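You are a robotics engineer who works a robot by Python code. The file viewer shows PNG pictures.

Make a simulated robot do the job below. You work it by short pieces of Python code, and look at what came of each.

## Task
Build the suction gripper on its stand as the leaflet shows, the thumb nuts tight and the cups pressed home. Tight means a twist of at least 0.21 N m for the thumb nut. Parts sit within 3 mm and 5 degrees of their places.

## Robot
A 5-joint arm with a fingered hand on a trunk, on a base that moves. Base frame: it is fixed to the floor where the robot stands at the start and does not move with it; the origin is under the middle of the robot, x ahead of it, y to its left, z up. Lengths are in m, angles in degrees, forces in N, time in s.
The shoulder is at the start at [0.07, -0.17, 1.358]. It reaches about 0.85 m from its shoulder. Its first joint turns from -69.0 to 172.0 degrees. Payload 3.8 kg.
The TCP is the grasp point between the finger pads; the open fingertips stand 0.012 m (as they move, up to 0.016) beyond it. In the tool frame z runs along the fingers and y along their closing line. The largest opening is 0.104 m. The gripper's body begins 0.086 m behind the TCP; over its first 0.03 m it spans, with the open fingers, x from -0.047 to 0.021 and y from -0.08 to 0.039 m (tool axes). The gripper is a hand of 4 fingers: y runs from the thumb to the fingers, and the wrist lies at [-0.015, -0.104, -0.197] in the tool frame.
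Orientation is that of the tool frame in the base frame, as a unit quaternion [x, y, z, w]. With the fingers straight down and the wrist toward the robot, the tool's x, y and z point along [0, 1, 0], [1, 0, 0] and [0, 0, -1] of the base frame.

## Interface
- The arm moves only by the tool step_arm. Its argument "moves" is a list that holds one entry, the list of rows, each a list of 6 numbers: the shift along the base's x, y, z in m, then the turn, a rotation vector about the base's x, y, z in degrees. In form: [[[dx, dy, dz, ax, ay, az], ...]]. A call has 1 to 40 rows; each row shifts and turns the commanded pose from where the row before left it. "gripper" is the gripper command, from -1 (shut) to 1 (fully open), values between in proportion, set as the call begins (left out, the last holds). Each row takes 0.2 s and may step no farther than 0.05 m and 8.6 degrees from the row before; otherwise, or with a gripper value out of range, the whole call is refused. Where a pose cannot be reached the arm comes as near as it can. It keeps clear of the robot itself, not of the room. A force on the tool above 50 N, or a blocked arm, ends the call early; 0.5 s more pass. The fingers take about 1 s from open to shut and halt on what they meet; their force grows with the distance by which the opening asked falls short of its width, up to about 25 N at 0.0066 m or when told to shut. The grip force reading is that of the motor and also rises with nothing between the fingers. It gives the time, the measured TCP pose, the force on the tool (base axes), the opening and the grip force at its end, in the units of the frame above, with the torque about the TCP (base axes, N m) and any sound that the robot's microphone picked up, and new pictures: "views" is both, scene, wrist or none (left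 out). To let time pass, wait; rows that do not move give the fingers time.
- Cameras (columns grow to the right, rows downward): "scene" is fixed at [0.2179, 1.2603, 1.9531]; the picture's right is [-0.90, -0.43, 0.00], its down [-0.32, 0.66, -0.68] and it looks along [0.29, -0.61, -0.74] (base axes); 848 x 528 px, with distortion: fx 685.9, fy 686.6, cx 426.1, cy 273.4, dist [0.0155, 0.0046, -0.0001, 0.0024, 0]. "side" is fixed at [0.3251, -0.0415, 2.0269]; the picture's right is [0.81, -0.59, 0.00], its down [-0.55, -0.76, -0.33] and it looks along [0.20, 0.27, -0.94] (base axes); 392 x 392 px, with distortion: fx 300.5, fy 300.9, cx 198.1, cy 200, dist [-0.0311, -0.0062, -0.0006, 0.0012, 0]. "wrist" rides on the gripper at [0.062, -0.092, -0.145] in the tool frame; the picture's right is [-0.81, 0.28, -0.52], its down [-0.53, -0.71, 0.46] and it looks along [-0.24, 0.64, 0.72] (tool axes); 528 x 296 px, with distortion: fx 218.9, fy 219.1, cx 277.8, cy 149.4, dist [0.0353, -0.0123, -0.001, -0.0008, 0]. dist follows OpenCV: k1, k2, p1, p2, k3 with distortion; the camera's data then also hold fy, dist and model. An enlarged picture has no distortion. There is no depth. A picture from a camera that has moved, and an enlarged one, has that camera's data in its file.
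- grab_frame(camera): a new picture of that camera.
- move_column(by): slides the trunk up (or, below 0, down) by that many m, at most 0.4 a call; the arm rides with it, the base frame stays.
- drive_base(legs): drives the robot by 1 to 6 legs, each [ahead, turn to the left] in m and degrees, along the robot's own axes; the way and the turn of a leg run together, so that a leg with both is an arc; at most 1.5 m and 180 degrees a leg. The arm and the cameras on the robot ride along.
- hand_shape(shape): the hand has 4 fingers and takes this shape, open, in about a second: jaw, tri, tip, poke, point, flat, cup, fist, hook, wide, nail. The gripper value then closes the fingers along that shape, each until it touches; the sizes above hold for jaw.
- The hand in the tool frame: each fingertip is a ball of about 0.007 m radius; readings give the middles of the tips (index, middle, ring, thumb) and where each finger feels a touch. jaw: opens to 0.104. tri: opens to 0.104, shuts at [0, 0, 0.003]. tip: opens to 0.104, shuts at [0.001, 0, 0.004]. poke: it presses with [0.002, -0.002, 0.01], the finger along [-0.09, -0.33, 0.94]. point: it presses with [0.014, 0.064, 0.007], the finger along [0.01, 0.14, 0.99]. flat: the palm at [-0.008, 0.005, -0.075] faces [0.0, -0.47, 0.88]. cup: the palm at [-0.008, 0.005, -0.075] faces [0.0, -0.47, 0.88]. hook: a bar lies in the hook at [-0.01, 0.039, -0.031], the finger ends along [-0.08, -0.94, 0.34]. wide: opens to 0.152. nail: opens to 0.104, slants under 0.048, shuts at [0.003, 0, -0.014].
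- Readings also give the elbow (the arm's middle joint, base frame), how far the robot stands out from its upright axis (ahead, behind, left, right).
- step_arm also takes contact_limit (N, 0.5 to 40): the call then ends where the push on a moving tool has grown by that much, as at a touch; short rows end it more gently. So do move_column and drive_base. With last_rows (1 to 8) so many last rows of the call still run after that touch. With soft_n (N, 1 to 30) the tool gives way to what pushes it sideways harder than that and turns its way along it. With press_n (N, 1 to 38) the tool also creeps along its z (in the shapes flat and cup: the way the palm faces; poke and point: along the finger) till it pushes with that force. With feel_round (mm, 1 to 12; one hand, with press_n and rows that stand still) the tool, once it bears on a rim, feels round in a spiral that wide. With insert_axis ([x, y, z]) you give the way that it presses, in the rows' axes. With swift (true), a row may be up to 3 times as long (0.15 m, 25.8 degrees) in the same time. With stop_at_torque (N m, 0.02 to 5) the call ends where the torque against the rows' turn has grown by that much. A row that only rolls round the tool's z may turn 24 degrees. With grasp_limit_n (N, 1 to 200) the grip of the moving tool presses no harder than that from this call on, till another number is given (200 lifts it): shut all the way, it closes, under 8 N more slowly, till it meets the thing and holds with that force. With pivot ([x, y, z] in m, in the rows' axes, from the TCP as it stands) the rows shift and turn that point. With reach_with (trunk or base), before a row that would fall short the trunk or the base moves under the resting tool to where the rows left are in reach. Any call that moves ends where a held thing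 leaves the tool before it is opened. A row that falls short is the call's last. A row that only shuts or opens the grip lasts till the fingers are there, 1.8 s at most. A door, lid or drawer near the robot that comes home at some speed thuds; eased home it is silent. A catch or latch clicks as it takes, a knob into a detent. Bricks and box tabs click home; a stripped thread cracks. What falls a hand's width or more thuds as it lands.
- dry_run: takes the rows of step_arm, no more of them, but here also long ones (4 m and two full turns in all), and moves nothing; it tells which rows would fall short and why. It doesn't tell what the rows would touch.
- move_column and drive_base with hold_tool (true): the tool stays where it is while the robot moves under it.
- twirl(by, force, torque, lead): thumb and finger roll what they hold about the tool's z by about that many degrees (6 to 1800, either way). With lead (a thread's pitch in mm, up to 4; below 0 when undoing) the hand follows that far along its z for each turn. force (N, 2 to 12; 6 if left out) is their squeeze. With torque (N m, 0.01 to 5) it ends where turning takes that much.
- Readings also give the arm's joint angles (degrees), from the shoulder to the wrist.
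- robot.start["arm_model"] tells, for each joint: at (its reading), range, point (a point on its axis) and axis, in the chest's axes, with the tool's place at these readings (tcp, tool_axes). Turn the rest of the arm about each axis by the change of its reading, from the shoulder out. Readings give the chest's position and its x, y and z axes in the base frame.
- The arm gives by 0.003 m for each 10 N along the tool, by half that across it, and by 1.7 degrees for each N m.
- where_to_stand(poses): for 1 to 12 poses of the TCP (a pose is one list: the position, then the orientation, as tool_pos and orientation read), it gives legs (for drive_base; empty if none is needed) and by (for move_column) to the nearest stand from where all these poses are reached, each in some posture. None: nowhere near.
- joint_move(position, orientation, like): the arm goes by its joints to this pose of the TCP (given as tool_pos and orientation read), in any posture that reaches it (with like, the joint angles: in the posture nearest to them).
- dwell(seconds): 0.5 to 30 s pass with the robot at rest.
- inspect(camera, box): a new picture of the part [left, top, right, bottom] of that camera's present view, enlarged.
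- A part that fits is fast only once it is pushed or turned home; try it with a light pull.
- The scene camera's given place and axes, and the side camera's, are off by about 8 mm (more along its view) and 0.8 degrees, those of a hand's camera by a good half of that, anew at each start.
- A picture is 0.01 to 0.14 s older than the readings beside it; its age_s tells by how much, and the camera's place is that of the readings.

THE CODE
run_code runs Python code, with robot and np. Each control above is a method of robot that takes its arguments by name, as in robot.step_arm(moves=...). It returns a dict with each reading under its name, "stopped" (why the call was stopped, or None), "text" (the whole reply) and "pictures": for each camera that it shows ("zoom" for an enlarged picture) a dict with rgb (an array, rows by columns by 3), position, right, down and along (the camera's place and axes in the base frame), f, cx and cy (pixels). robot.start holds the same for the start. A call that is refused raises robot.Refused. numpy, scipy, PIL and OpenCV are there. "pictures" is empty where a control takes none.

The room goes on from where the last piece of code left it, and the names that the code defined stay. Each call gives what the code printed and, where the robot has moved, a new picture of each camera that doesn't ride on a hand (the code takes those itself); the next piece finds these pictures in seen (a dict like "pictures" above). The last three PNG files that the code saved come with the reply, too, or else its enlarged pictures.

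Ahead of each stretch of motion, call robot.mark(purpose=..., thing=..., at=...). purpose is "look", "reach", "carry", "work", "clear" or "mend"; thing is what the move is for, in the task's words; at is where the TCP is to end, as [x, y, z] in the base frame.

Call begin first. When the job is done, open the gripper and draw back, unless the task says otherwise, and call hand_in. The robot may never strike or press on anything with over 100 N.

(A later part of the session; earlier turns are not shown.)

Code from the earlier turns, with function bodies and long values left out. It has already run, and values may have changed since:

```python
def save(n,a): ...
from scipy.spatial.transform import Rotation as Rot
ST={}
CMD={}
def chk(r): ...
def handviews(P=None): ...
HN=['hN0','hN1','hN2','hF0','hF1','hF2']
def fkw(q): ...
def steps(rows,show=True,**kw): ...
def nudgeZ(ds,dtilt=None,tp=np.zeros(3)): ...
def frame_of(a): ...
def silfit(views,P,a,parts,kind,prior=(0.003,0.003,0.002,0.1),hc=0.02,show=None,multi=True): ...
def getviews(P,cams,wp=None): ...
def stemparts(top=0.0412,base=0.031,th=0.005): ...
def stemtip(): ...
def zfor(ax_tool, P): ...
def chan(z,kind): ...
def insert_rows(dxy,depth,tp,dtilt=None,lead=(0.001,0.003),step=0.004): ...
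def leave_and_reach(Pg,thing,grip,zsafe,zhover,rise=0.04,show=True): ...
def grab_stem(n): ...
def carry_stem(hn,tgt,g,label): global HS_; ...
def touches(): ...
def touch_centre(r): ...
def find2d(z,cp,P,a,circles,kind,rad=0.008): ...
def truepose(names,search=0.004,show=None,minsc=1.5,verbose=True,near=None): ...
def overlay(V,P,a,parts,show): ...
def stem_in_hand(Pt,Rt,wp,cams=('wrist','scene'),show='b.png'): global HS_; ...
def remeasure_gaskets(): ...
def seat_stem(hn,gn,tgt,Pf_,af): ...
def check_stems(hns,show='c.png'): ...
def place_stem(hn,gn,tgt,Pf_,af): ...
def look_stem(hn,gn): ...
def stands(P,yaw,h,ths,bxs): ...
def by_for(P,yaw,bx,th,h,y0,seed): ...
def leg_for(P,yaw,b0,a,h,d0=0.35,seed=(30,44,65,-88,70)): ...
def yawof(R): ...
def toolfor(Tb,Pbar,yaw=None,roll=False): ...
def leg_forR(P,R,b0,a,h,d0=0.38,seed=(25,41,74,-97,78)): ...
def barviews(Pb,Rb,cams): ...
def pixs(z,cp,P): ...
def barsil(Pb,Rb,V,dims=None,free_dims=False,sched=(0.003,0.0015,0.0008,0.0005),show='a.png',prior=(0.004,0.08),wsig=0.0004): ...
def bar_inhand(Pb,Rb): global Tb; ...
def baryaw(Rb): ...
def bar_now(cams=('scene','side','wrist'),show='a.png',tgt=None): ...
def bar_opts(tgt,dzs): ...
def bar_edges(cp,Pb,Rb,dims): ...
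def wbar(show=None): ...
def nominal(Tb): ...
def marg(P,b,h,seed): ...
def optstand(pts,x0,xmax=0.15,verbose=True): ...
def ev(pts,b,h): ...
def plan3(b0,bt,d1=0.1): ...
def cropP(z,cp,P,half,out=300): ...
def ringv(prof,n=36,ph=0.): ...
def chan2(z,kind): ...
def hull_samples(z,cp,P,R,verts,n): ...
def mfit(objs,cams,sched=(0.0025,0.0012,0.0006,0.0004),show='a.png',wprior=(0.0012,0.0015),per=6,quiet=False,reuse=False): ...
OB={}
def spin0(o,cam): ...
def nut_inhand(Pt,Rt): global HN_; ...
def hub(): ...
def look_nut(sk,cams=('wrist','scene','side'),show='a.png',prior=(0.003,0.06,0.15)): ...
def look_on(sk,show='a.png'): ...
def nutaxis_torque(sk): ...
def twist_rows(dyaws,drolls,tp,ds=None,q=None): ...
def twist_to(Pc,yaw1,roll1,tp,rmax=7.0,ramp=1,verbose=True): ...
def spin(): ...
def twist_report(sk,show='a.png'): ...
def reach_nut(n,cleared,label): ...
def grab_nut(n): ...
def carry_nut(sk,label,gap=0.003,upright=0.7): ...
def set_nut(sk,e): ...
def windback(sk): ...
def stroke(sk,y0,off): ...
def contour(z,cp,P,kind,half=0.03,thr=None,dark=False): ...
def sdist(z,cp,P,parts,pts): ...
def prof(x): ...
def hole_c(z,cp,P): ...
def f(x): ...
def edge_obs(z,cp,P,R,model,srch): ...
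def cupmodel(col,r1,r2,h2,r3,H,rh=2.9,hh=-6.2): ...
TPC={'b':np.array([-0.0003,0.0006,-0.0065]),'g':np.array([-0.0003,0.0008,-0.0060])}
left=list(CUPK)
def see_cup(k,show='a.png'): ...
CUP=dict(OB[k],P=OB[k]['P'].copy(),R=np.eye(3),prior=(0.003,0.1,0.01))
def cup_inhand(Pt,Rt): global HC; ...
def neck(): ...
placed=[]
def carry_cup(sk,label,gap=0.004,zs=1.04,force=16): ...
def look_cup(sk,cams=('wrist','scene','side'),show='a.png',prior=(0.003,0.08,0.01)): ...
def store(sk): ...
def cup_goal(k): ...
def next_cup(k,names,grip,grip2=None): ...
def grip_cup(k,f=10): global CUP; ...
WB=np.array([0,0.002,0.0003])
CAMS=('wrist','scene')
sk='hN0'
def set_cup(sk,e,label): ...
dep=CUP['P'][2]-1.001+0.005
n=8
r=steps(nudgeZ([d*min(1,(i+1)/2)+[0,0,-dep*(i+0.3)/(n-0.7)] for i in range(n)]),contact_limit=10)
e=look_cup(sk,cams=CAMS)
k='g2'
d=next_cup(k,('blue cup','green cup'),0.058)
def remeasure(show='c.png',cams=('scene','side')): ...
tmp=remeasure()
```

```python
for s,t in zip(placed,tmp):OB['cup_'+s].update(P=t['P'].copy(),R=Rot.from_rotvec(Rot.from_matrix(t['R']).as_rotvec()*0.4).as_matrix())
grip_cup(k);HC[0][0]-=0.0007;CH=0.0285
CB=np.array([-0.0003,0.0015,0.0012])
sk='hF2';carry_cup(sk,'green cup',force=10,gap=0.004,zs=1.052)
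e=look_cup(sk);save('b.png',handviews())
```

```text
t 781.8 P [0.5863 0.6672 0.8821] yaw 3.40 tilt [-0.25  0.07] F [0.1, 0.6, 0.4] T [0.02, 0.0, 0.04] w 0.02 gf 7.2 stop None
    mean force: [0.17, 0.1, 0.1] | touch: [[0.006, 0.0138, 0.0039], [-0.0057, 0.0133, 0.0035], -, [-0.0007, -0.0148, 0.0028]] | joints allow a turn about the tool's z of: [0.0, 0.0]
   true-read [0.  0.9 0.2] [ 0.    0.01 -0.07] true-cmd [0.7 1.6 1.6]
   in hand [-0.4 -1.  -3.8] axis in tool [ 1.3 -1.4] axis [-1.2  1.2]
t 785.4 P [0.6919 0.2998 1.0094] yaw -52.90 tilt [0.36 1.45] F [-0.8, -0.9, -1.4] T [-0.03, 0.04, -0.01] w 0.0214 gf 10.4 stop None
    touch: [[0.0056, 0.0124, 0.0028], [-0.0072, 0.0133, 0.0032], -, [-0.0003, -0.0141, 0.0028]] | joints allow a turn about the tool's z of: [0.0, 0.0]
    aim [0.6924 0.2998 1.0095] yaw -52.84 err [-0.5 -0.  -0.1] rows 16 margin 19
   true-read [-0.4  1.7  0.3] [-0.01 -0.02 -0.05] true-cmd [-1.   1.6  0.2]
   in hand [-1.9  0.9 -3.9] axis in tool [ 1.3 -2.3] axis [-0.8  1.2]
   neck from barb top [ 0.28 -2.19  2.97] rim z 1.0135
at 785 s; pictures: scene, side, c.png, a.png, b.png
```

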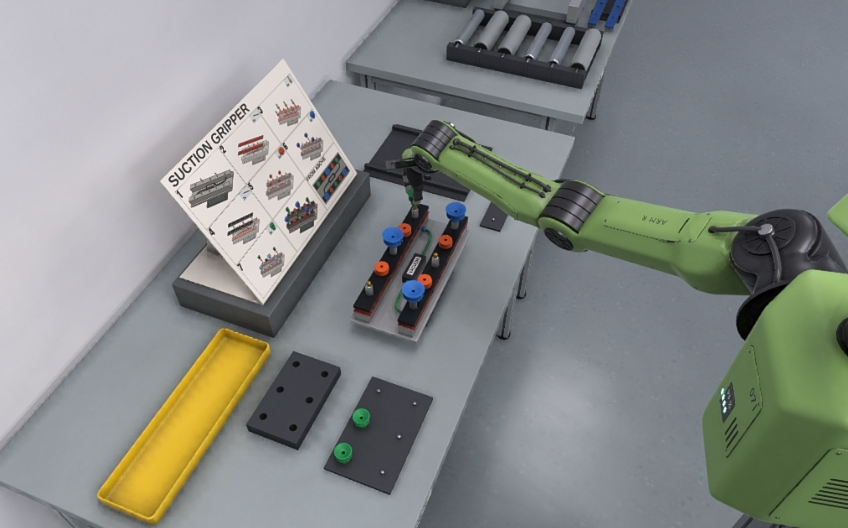

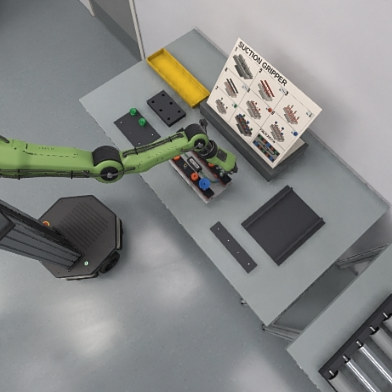

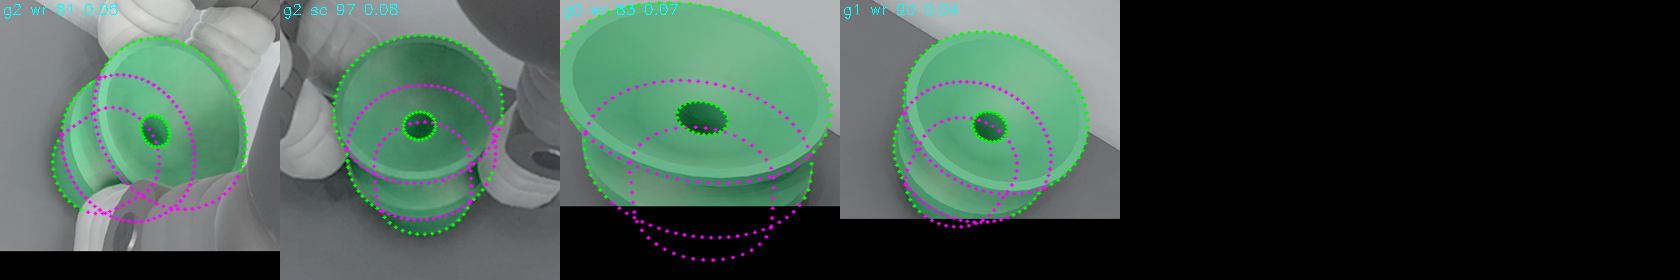

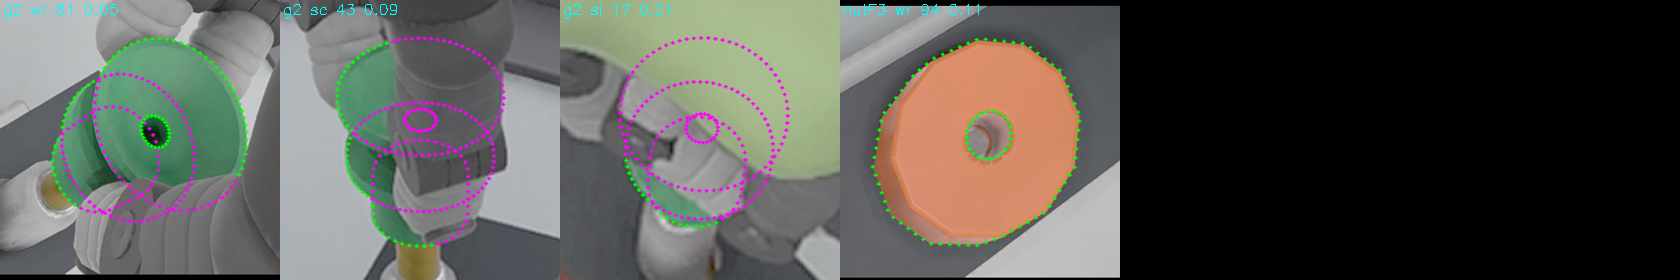

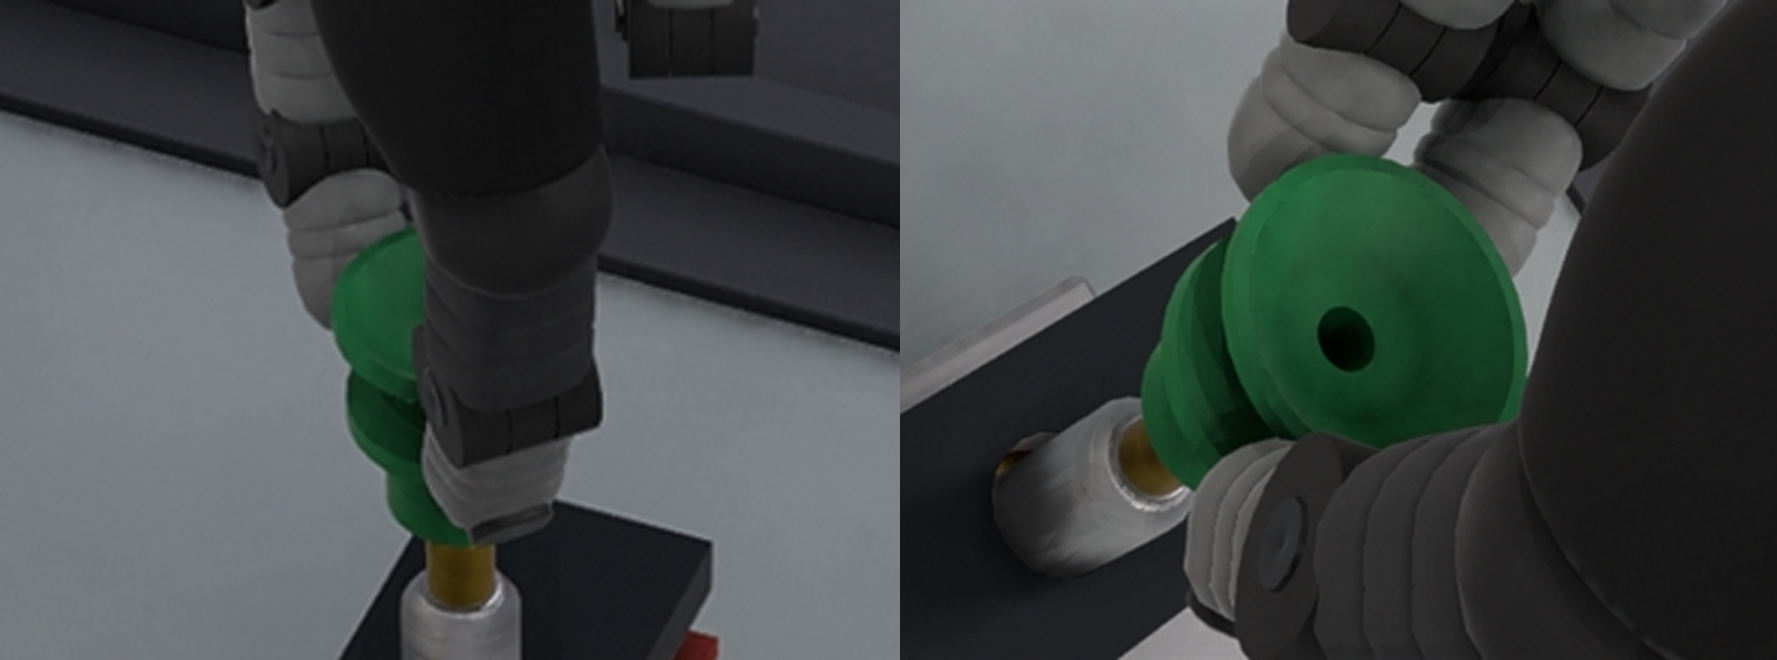

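```python
def look_cup(sk,cams=('wrist','scene','side'),show='a.png',prior=(0.003,0.08,0.01)):
    CUP.update(P=ST['P']+WB+ST['R']@HC[0],R=ST['R']@HC[1],prior=prior)
    own=CUP['model']=='cupg' and CUP['P'][2]>1.0115
    refs=[OB[k] for k in HN if (k!=sk or own) and k not in placed]+[OB['cup_'+k] for k in placed]+[OB[k] for k in('nutF1','nutF3','nutN3','nutN1')]
    refs=[o for o in refs if np.linalg.norm(o['P']-CUP['P'])<0.2]
    Pt,Rt=mfit([CUP]+refs,cams,show=show);cup_inhand(Pt,Rt)
    e=CUP['P']-CUP['R'][:,2]*CH-OB[sk]['P'];print('   neck from barb top',(e*1e3).round(2),'rim z %.4f'%CUP['P'][2])
    return e
def set_cup(sk,e,label):
    for i in range(3):
        if np.linalg.norm(e[:2])<0.0012:break
        d=-e*[1,1,0]*0.8;dt=np.cross(CUP['R'][:,2],[0,0,1.])*0.5;d[2]=np.clip(0.0028-e[2],-0.003,0.002)
        chk(steps(nudgeZ([d*0.6,d],dt,neck())));e=look_cup(sk,cams=CAMS)
    if np.linalg.norm(e[:2])>0.0014:return e,False
    d=-e*[1,1,0];zs=np.linspace(0,e[2]+0.0085,7)[1:]
    r=steps(nudgeZ([d+[0,0,-z] for z in zs],None,neck()),contact_limit=5);snap='snap' in r['text']
    e=look_cup(sk,cams=CAMS)
    if e[2]>-0.003:return e,False
    robot.mark(purpose='work',thing=label,at=(CMD['P']-[0,0,0.004]).tolist())
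    d=(OB[sk]['P']-CUP['P'])*[1,1,0]*0.8;dep=CUP['P'][2]-1.001+0.0055;n=6
    r=steps(nudgeZ([d*min(1,(i+1)/2)+[0,0,-dep*(i+1)/n] for i in range(n)]),contact_limit=12);snap|='snap' in r['text']
    e=look_cup(sk,cams=CAMS);print('   snap',snap);return e,snap
CAMS=('wrist','scene','side')
e2=look_cup(sk,show='c.png')
if np.linalg.norm((e2-e)[:2])<0.001:
    e,snap=set_cup(sk,e2,'green cup');save('b.png',handviews())
```

```text
true-read [-0.4  1.6  0.3] [-0.01 -0.03 -0.03] true-cmd [-0.9  1.6  0.1]
   in hand [-1.9  1.  -3.8] axis in tool [ 1.2 -2.2] axis [-0.8  1.1]
   neck from barb top [ 0.32 -2.23  2.85] rim z 1.0134
t 786.0 P [0.6915 0.3006 1.0108] yaw -53.37 tilt [0.11 1.85] F [0.8, 0.0, 0.2] T [-0.02, 0.03, -0.02] w 0.0214 gf 10.0 stop None
    touch: [[0.006, 0.0127, 0.0028], [-0.0068, 0.0131, 0.0032], -, [-0.0013, -0.0139, 0.0021]] | joints allow a turn about the tool's z of: [0.0, 0.0]
   true-read [-0.6  1.3  0.2] [-0.01 -0.03 -0.02] true-cmd [-1.5  0.6  1.5]
   in hand [-1.8  0.7 -3.3] axis in tool [ 0.9 -2.3] axis [-0.8  0.6]
   neck from barb top [-0.41 -1.21  3.72] rim z 1.0143
t 786.9 P [0.6912 0.3008 1.0084] yaw -53.01 tilt [-0.29  1.96] F [0.2, -0.7, 0.6] T [0.0, -0.01, 0.0] w 0.0214 gf 10.3 stop None
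    touch: [[0.0057, 0.013, 0.0029], [-0.0071, 0.0132, 0.0025], -, [-0.0008, -0.0136, 0.0029]] | joints allow a turn about the tool's z of: [0.0, 0.0]
   true-read [-0.3  2.   1. ] [-0.   -0.02 -0.03] true-cmd [-2.   0.6  0.8]
   in hand [-0.3  0.4 -4. ] axis in tool [ 1.2 -2.2] axis [-0.1  0.6]
   neck from barb top [0.33 0.8  2.85] rim z 1.0134
t 788.5 P [0.6926 0.2998 0.9985] yaw -52.64 tilt [-0.12  2.14] F [-0.9, -0.8, 0.9] T [0.0, -0.02, 0.0] w 0.0199 gf 6.9 stop None
    touch: [[0.006, 0.0122, 0.004], [-0.0067, 0.0135, 0.0032], -, [-0.0018, -0.015, 0.0015]] | joints allow a turn about the tool's z of: [0.0, 0.0]
   true-read [-0.4  2.3  0.6] [-0.01 -0.02 -0.04] true-cmd [-0.3  0.7  1.8]
   in hand [-1.6 -1.  -3.8] axis in tool [ 2.7 -2.8] axis [0.6 1.8]
   neck from barb top [-0.5  -0.22 -7.66] rim z 1.0029
t 789.9 P [0.6921 0.3012 0.9946] yaw -52.02 tilt [-0.13  2.14] F [-1.0, 1.0, 5.9] T [0.02, 0.0, -0.01] w 0.0194 gf 10.0 stop None
    touch: [[0.0062, 0.0109, 0.0033], [-0.0066, 0.0136, 0.0032], -, [-0.0014, -0.0139, 0.0024]] | joints allow a turn about the tool's z of: [0.0, 0.0] | heard: snap
   true-read [-0.1  3.4  0.1] [-0.   -0.02 -0.04] true-cmd [-0.7  3.7  4.8]
   in hand [-3.5  1.4 -6.3] axis in tool [ 1.3 -3. ] axis [-0.7  1. ]
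   neck from barb top [-0.11 -0.46 -9.64] rim z 1.0009
   snap True
at 790 s; pictures: scene, side, c.png, a.png, b.png
```

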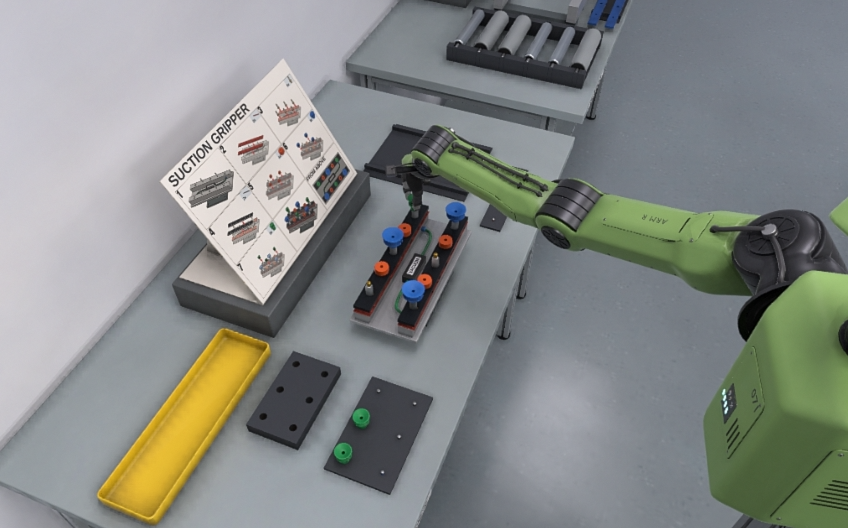

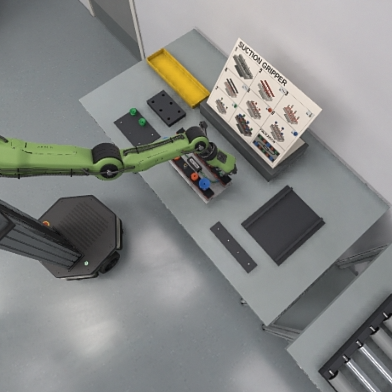

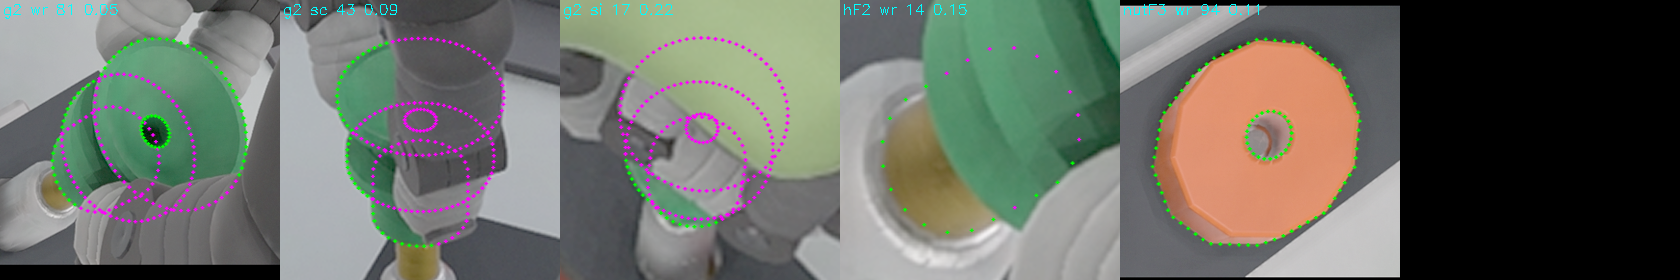

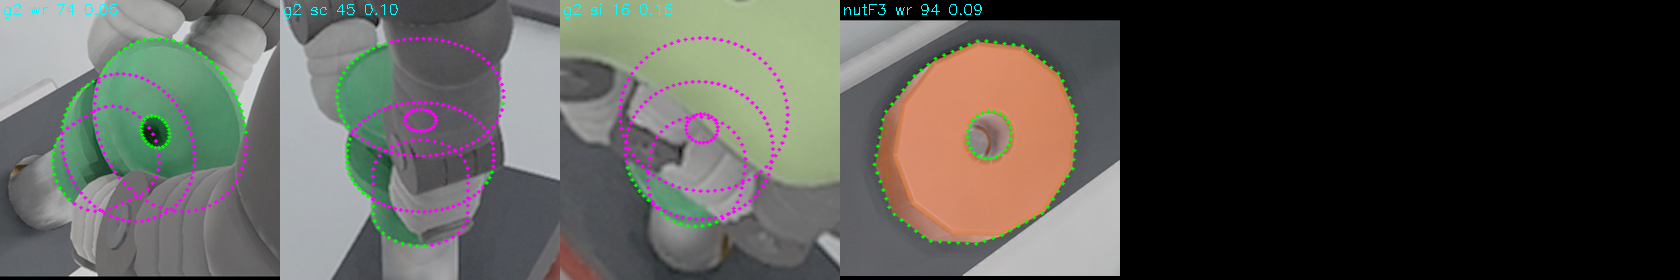

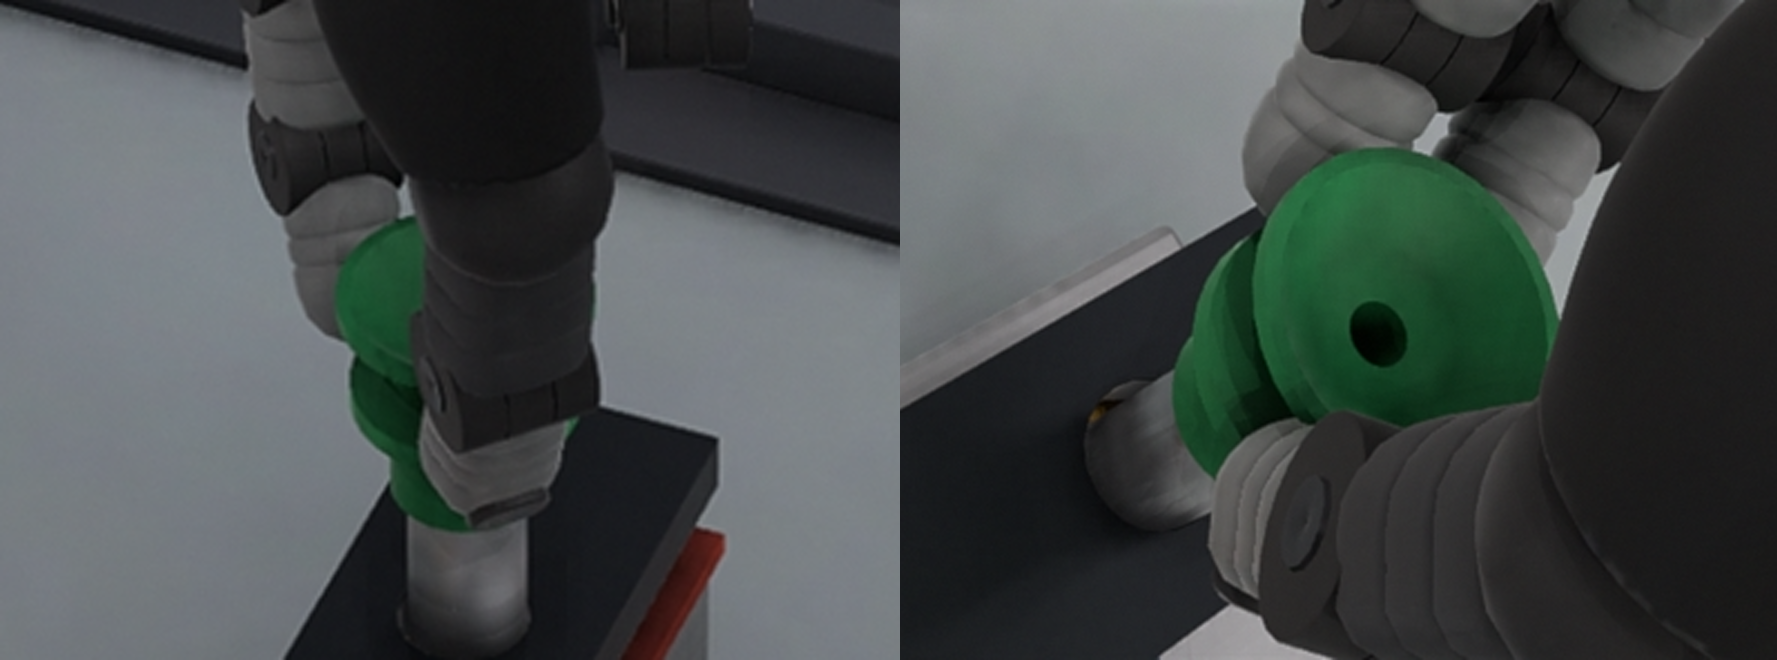

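```python
store(sk);CBc=np.array([0.0003,0.0014,0.0008])
k='g1';d=next_cup(k,('green cup','green cup'),0.048);save('b.png',handviews())
tmp=remeasure()
```

```text
t 791.9 P [0.6933 0.3011 0.9931] yaw -51.91 tilt [-0.17  2.24] F [-0.1, -0.4, -0.1] T [0.0, -0.02, -0.02] w 0.0481 gf 0.2 stop None
    mean force: [-1.04, -0.27, 1.02] | joints allow a turn about the tool's z of: [0.0, 0.0]
t 795.4 P [0.58   0.7379 0.881 ] yaw 14.63 tilt [-0.02  0.16] F [0.0, -0.3, -0.3] T [0.0, -0.01, -0.01] w 0.0481 gf 0.1 stop None
    joints allow a turn about the tool's z of: [0.0, 0.0]
    aim [0.5807 0.7381 0.8802] yaw 14.82 err [-0.7 -0.2  0.8] rows 15 margin 22
[]
   true-read [-0.7  0.9  0.4] [ 0.    0.02 -0.01] true-cmd [-1.3  0.7  1.2]
   rim in tool [ 0.9  2.6 -4.6] needed shift [ 1.6  0.7 -0.4]
hN2 cupb rim - barb [-0.3 -0.1 18.7] axis [0.1 0.9]
hF1 cupb rim - barb [-0.  -0.  18.7] axis [-0.5  1. ]
hN0 cupb rim - barb [-0.  -0.1 18.6] axis [-1.1  1.3]
hF2 cupg rim - barb [-0.3 -0.  18.6] axis [-0.6  0.9]
at 795 s; pictures: scene, side, a.png, b.png, c.png
```

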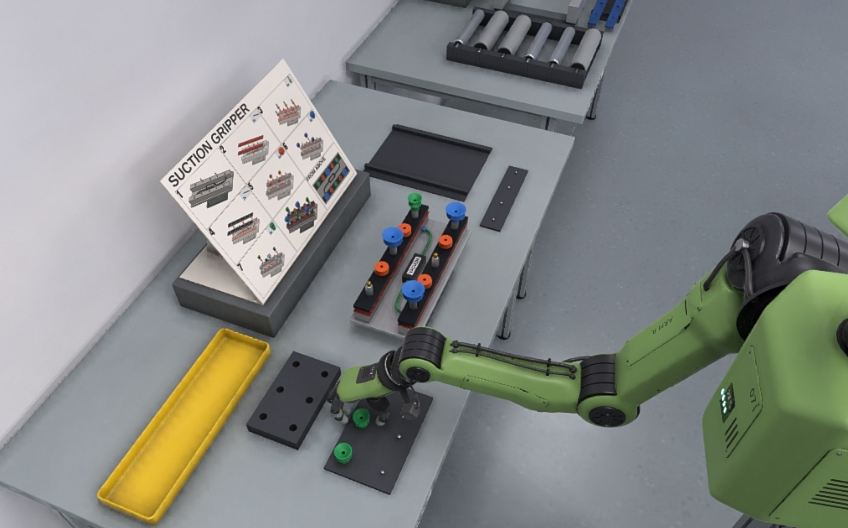

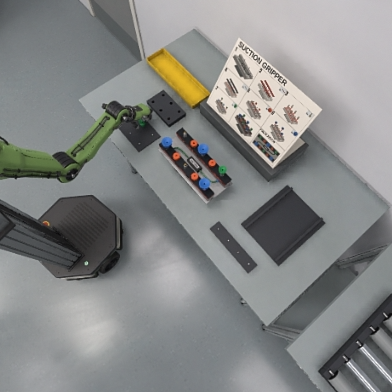

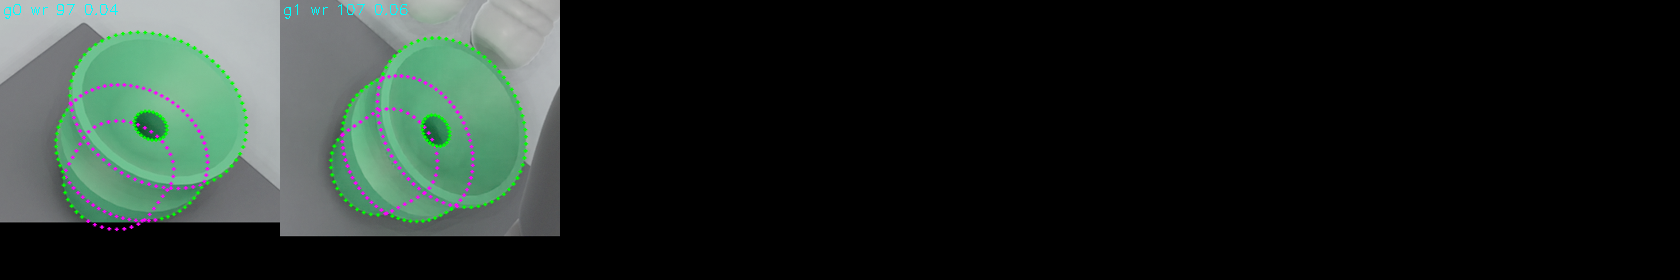

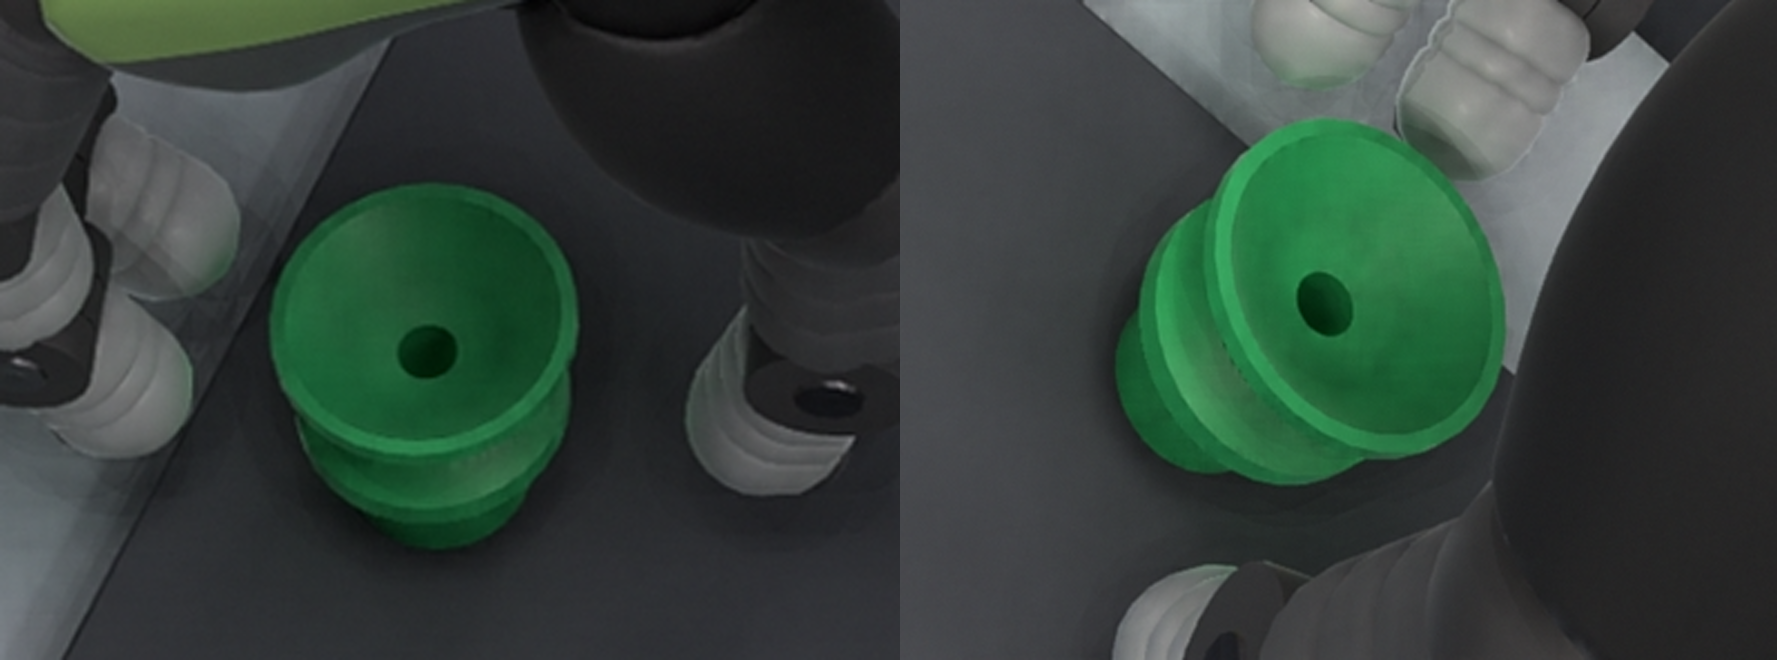

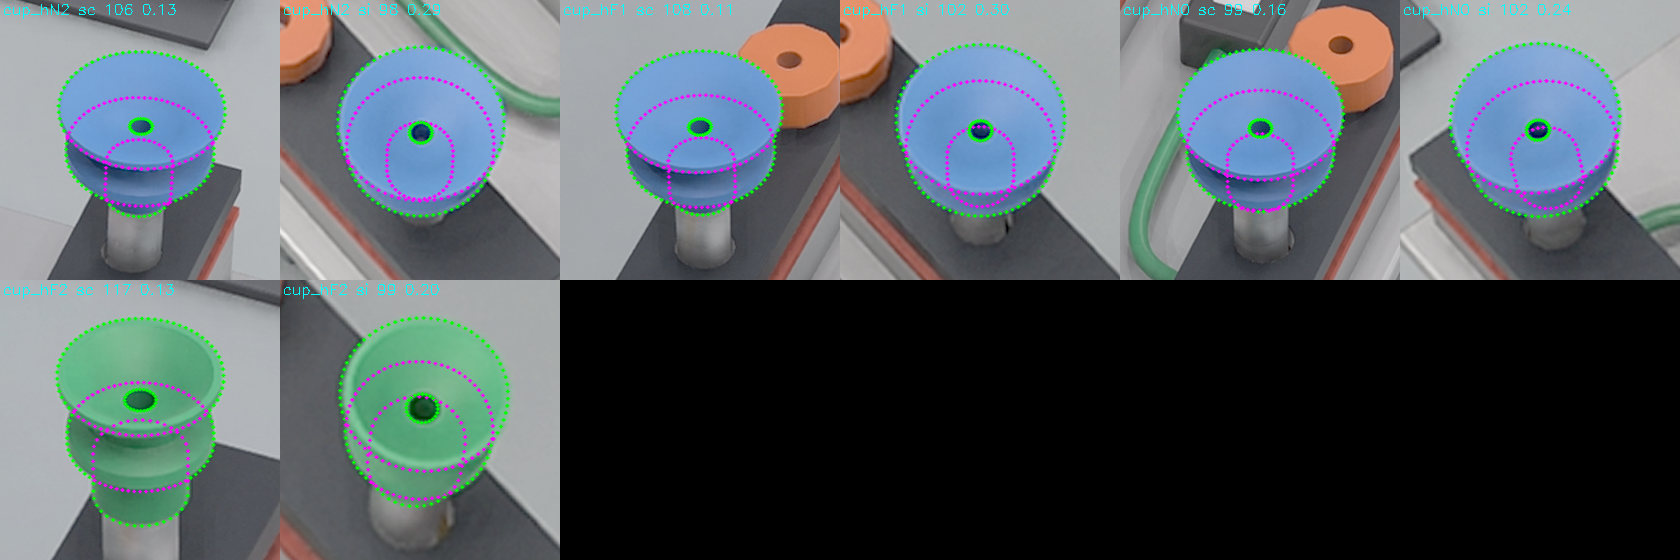

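```python
for s,t in zip(placed,tmp):OB['cup_'+s].update(P=t['P'].copy(),R=Rot.from_rotvec(Rot.from_matrix(t['R']).as_rotvec()*0.4).as_matrix())
chk(steps(nudgeZ([d*[1.2,0.6,0.5]])))
grip_cup(k);HC[0][0]-=0.001;HC[0][1]=0.0005
CB=np.array([-0.0004,0.0008,0.0012])
sk='hN1';carry_cup(sk,'green cup',force=10,gap=0.004,zs=1.052)
e=look_cup(sk);save('b.png',handviews())
```

```text
t 795.9 P [0.5837 0.7383 0.881 ] yaw 14.54 tilt [-0.02  0.16] F [-0.8, 0.8, 0.0] T [0.0, 0.03, 0.0] w 0.0481 gf 0.1 stop None
    joints allow a turn about the tool's z of: [0.0, 0.0]
t 797.6 P [0.5838 0.738  0.8811] yaw 14.54 tilt [-0.02  0.16] F [-0.1, -0.1, 0.5] T [0.04, -0.01, 0.02] w 0.0238 gf 6.9 stop None
    mean force: [0.0, 0.19, -0.11] | touch: [[0.0077, 0.0131, 0.0027], [-0.0075, 0.0119, 0.0034], -, [0.0003, -0.014, 0.0019]] | joints allow a turn about the tool's z of: [0.0, 0.0]
Traceback (most recent call last):
  File "code218", line 3, in <module>
    grip_cup(k);HC[0][0]-=0.001;HC[0][1]=0.0005
    ~~~~~~~~^^^
  File "code208", line 4, in grip_cup
    assert len(touches())==3 and ST['finger_force']>f*0.7,touches()
           ^^^^^^^^^^^^^^^^^^^^^^^^^^^^^^^^^^^^^^^^^^^^^^
AssertionError: [array([0.0077, 0.0131, 0.0027]), array([-0.0075,  0.0119,  0.0034]), array([ 0.0003, -0.014 ,  0.0019])]
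at 798 s; pictures: scene, side
```

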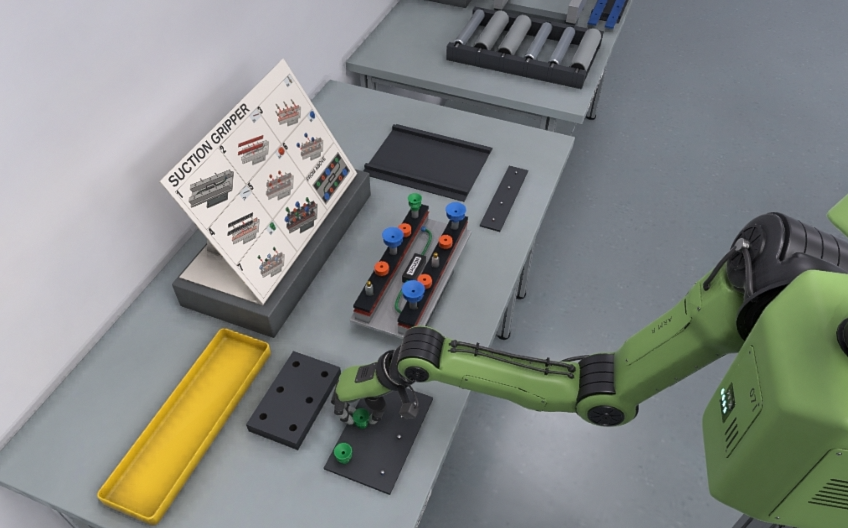

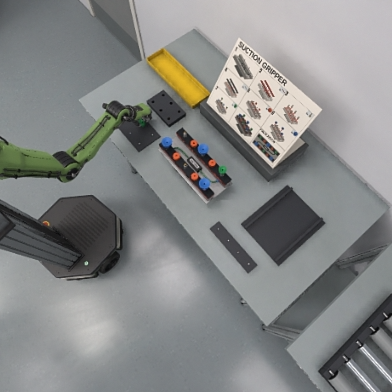

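```python
def held(k):
    global CUP
    CUP=dict(OB[k],P=OB[k]['P'].copy(),R=np.eye(3),prior=(0.003,0.1,0.01));left.remove(k)
    Pt,Rt=mfit([CUP]+[OB[j] for j in left],('wrist','scene'),show='c.png');cup_inhand(Pt,Rt)
    assert abs(HC[0][0])<0.005 and np.linalg.norm(HC[1][:2,2])<0.1
def grip_cup(k,f=10):
    chk(steps([[0]*6],gripper=-1,grasp_limit_n=f))
    assert len(touches())==3 and ST['finger_force']>5,touches()
    held(k)
held(k);HC[0][0]-=0.001;HC[0][1]=0.0005
CB=np.array([-0.0004,0.0008,0.0012])
sk='hN1';carry_cup(sk,'green cup',force=10,gap=0.004,zs=1.052)
e=look_cup(sk);save('b.png',handviews())
```

```text
true-read [-0.5  0.1  0.7] [ 0.04  0.01 -0.07] true-cmd [ 0.7 -0.4  1.7]
   in hand [ 2.4 -0.9 -5. ] axis in tool [0.  0.9] axis [0.9 0. ]
t 801.8 P [0.5904 0.4087 1.0096] yaw -54.47 tilt [ 0.39 -0.48] F [-0.1, 0.3, -0.4] T [0.02, 0.03, 0.03] w 0.0206 gf 9.5 stop None
    touch: [[0.0059, 0.012, 0.0042], [-0.0078, 0.0121, 0.0025], -, [-0.0004, -0.015, 0.0024]] | joints allow a turn about the tool's z of: [0.0, 0.0]
    aim [0.5914 0.4084 1.0085] yaw -54.45 err [-1.   0.3  1.1] rows 15 margin 13
   true-read [-2.1  2.5 -0.4] [0.14 0.12 0.12] true-cmd [-3.1  2.8  0.6]
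   in hand [ 0.1  2.5 -4.4] axis in tool [-0.  -0.1] axis [-0.3  0.4]
   neck from barb top [-2.33 -0.7   2.87] rim z 1.0136
at 802 s; pictures: scene, side, c.png, a.png, b.png
```

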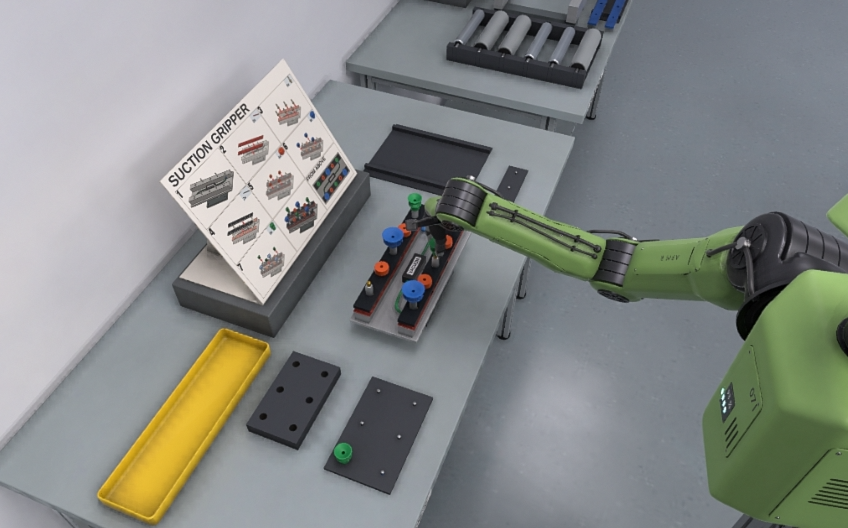

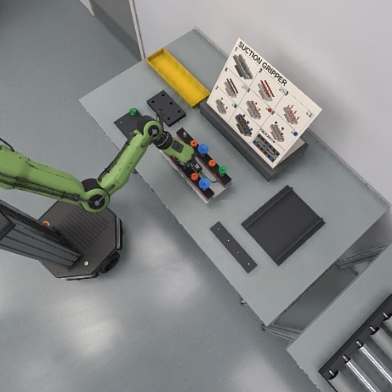

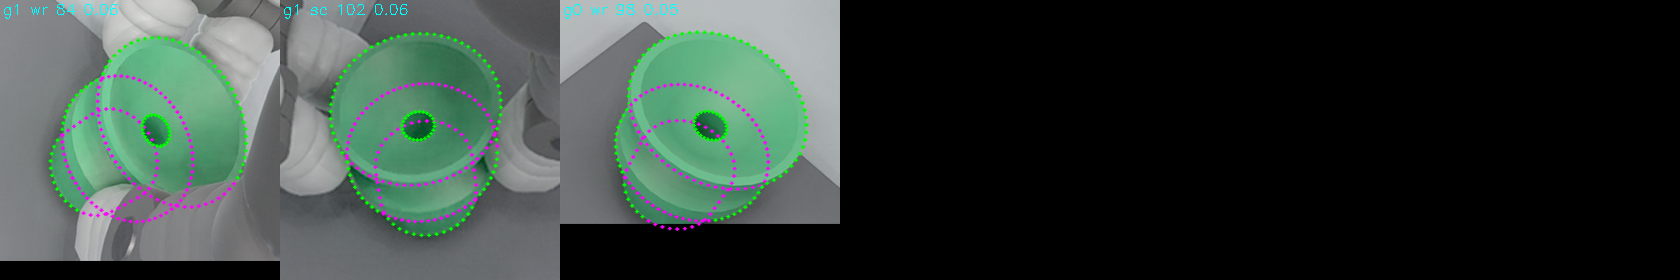

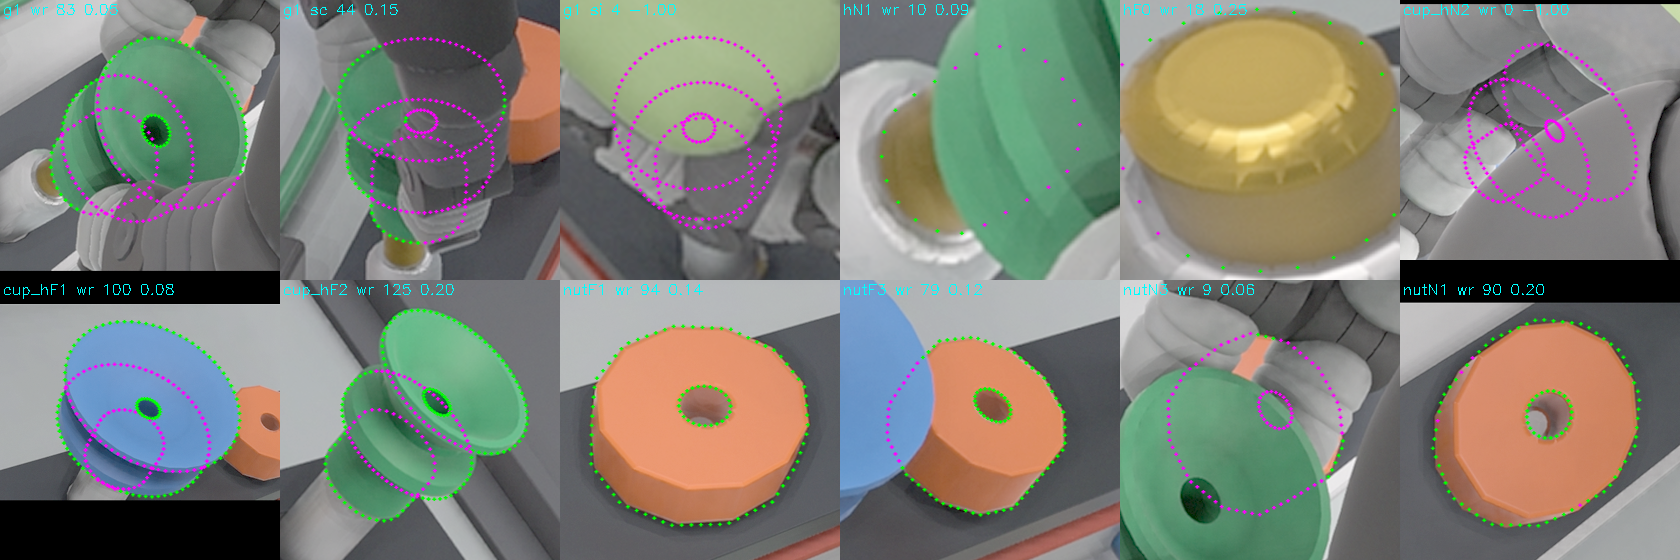

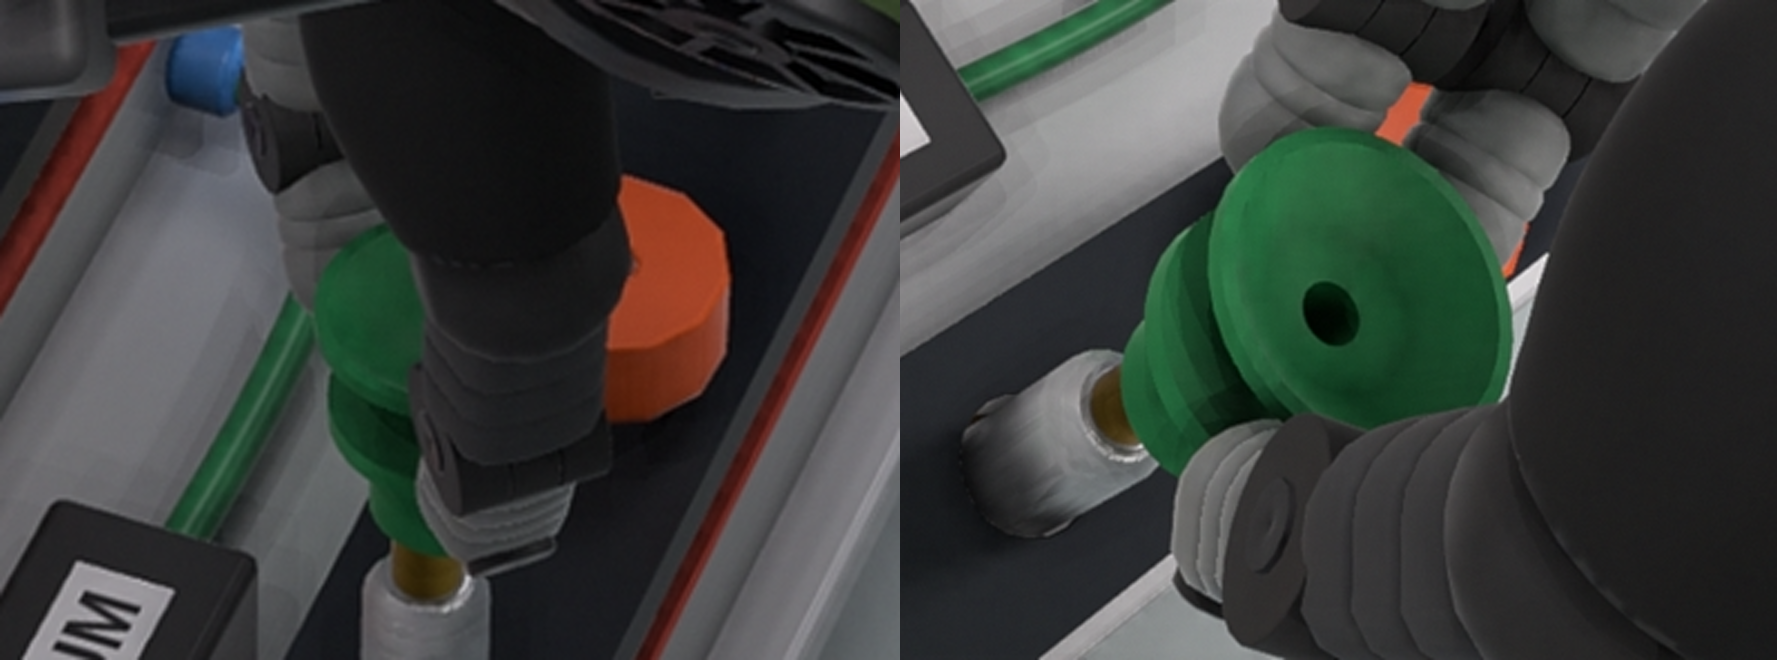

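```python
CAMS=('wrist','scene')
def set_cup(sk,e,label):
    for i in range(3):
        if np.linalg.norm(e[:2])<0.0014:break
        d=-e*[1,1,0]*0.85;dt=np.cross(CUP['R'][:,2],[0,0,1.])*0.5;d[2]=np.clip(0.0025-e[2],-0.003,0.002)
        chk(steps(nudgeZ([d*0.6,d],dt,neck())));e=look_cup(sk,cams=CAMS)
    if np.linalg.norm(e[:2])>0.0015:return e,False
    d=-e*[1,1,0];zs=np.linspace(0,e[2]+0.0085,7)[1:]
    r=steps(nudgeZ([d+[0,0,-z] for z in zs],None,neck()),contact_limit=5);snap='snap' in r['text']
    e=look_cup(sk,cams=CAMS)
    if e[2]>-0.003:return e,False
    robot.mark(purpose='work',thing=label,at=(CMD['P']-[0,0,0.004]).tolist())
    d=(OB[sk]['P']-CUP['P'])*[1,1,0]*0.8;dep=CUP['P'][2]-1.001+0.0055;n=6
    r=steps(nudgeZ([d*min(1,(i+1)/2)+[0,0,-dep*(i+1)/n] for i in range(n)]),contact_limit=12);snap|='snap' in r['text']
    e=look_cup(sk,cams=CAMS);print('   snap',snap);return e,snap
e,snap=set_cup(sk,e,'green cup');save('b.png',handviews())
```

```text
t 802.6 P [0.5936 0.4085 1.0094] yaw -54.47 tilt [ 0.58 -0.3 ] F [0.7, 1.0, 0.0] T [-0.03, -0.01, -0.01] w 0.0206 gf 9.2 stop None
    touch: [[0.0065, 0.0114, 0.004], [-0.0077, 0.0113, 0.0028], -, [0.001, -0.0144, 0.0027]] | joints allow a turn about the tool's z of: [0.0, 0.0]
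   true-read [ 0.1  1.2 -0.1] [0.09 0.08 0.06] true-cmd [0.3 0.8 1.1]
   in hand [-1.3 -1.1 -4.6] axis in tool [0.3 0.4] axis [-0.1  0. ]
   neck from barb top [-0.26  0.04  3.2 ] rim z 1.0139
t 804.2 P [0.5938 0.4087 0.9965] yaw -53.53 tilt [ 0.25 -0.4 ] F [0.7, -1.0, 0.5] T [0.0, -0.05, 0.0] w 0.0177 gf 10.0 stop None
    touch: [[0.0065, 0.0124, 0.0024], [-0.0058, 0.0121, 0.0077], -, [-0.0011, -0.0135, 0.0023]] | joints allow a turn about the tool's z of: [0.0, 0.0]
   true-read [-1.3  1.7 -0.4] [0.12 0.11 0.  ] true-cmd [-1.2  1.5 -0.4]
   in hand [-0.7  1.4 -6.4] axis in tool [0.8 0.6] axis [0.9 0.3]
   neck from barb top [-0.01 -1.05 -8.13] rim z 1.0026
t 805.7 P [0.5931 0.4097 0.9931] yaw -52.91 tilt [ 0.58 -0.29] F [0.7, -3.6, 4.8] T [0.02, -0.01, -0.04] w 0.016 gf 10.3 stop None
    touch: [[0.0079, 0.0123, 0.0042], [-0.0082, 0.0119, 0.0031], -, [0.0001, -0.0127, 0.0017]] | joints allow a turn about the tool's z of: [0.0, 0.0] | heard: snap
   true-read [-0.4  1.1 -0.6] [0.13 0.1  0.05] true-cmd [-0.6  1.1  3.1]
   in hand [-1.3  1.  -7.5] axis in tool [ 0.3 -0.9] axis [-0.8  1. ]
   neck from barb top [  0.35  -1.05 -10.62] rim z 1.0001
   snap True
at 806 s; pictures: scene, side, a.png, b.png
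```

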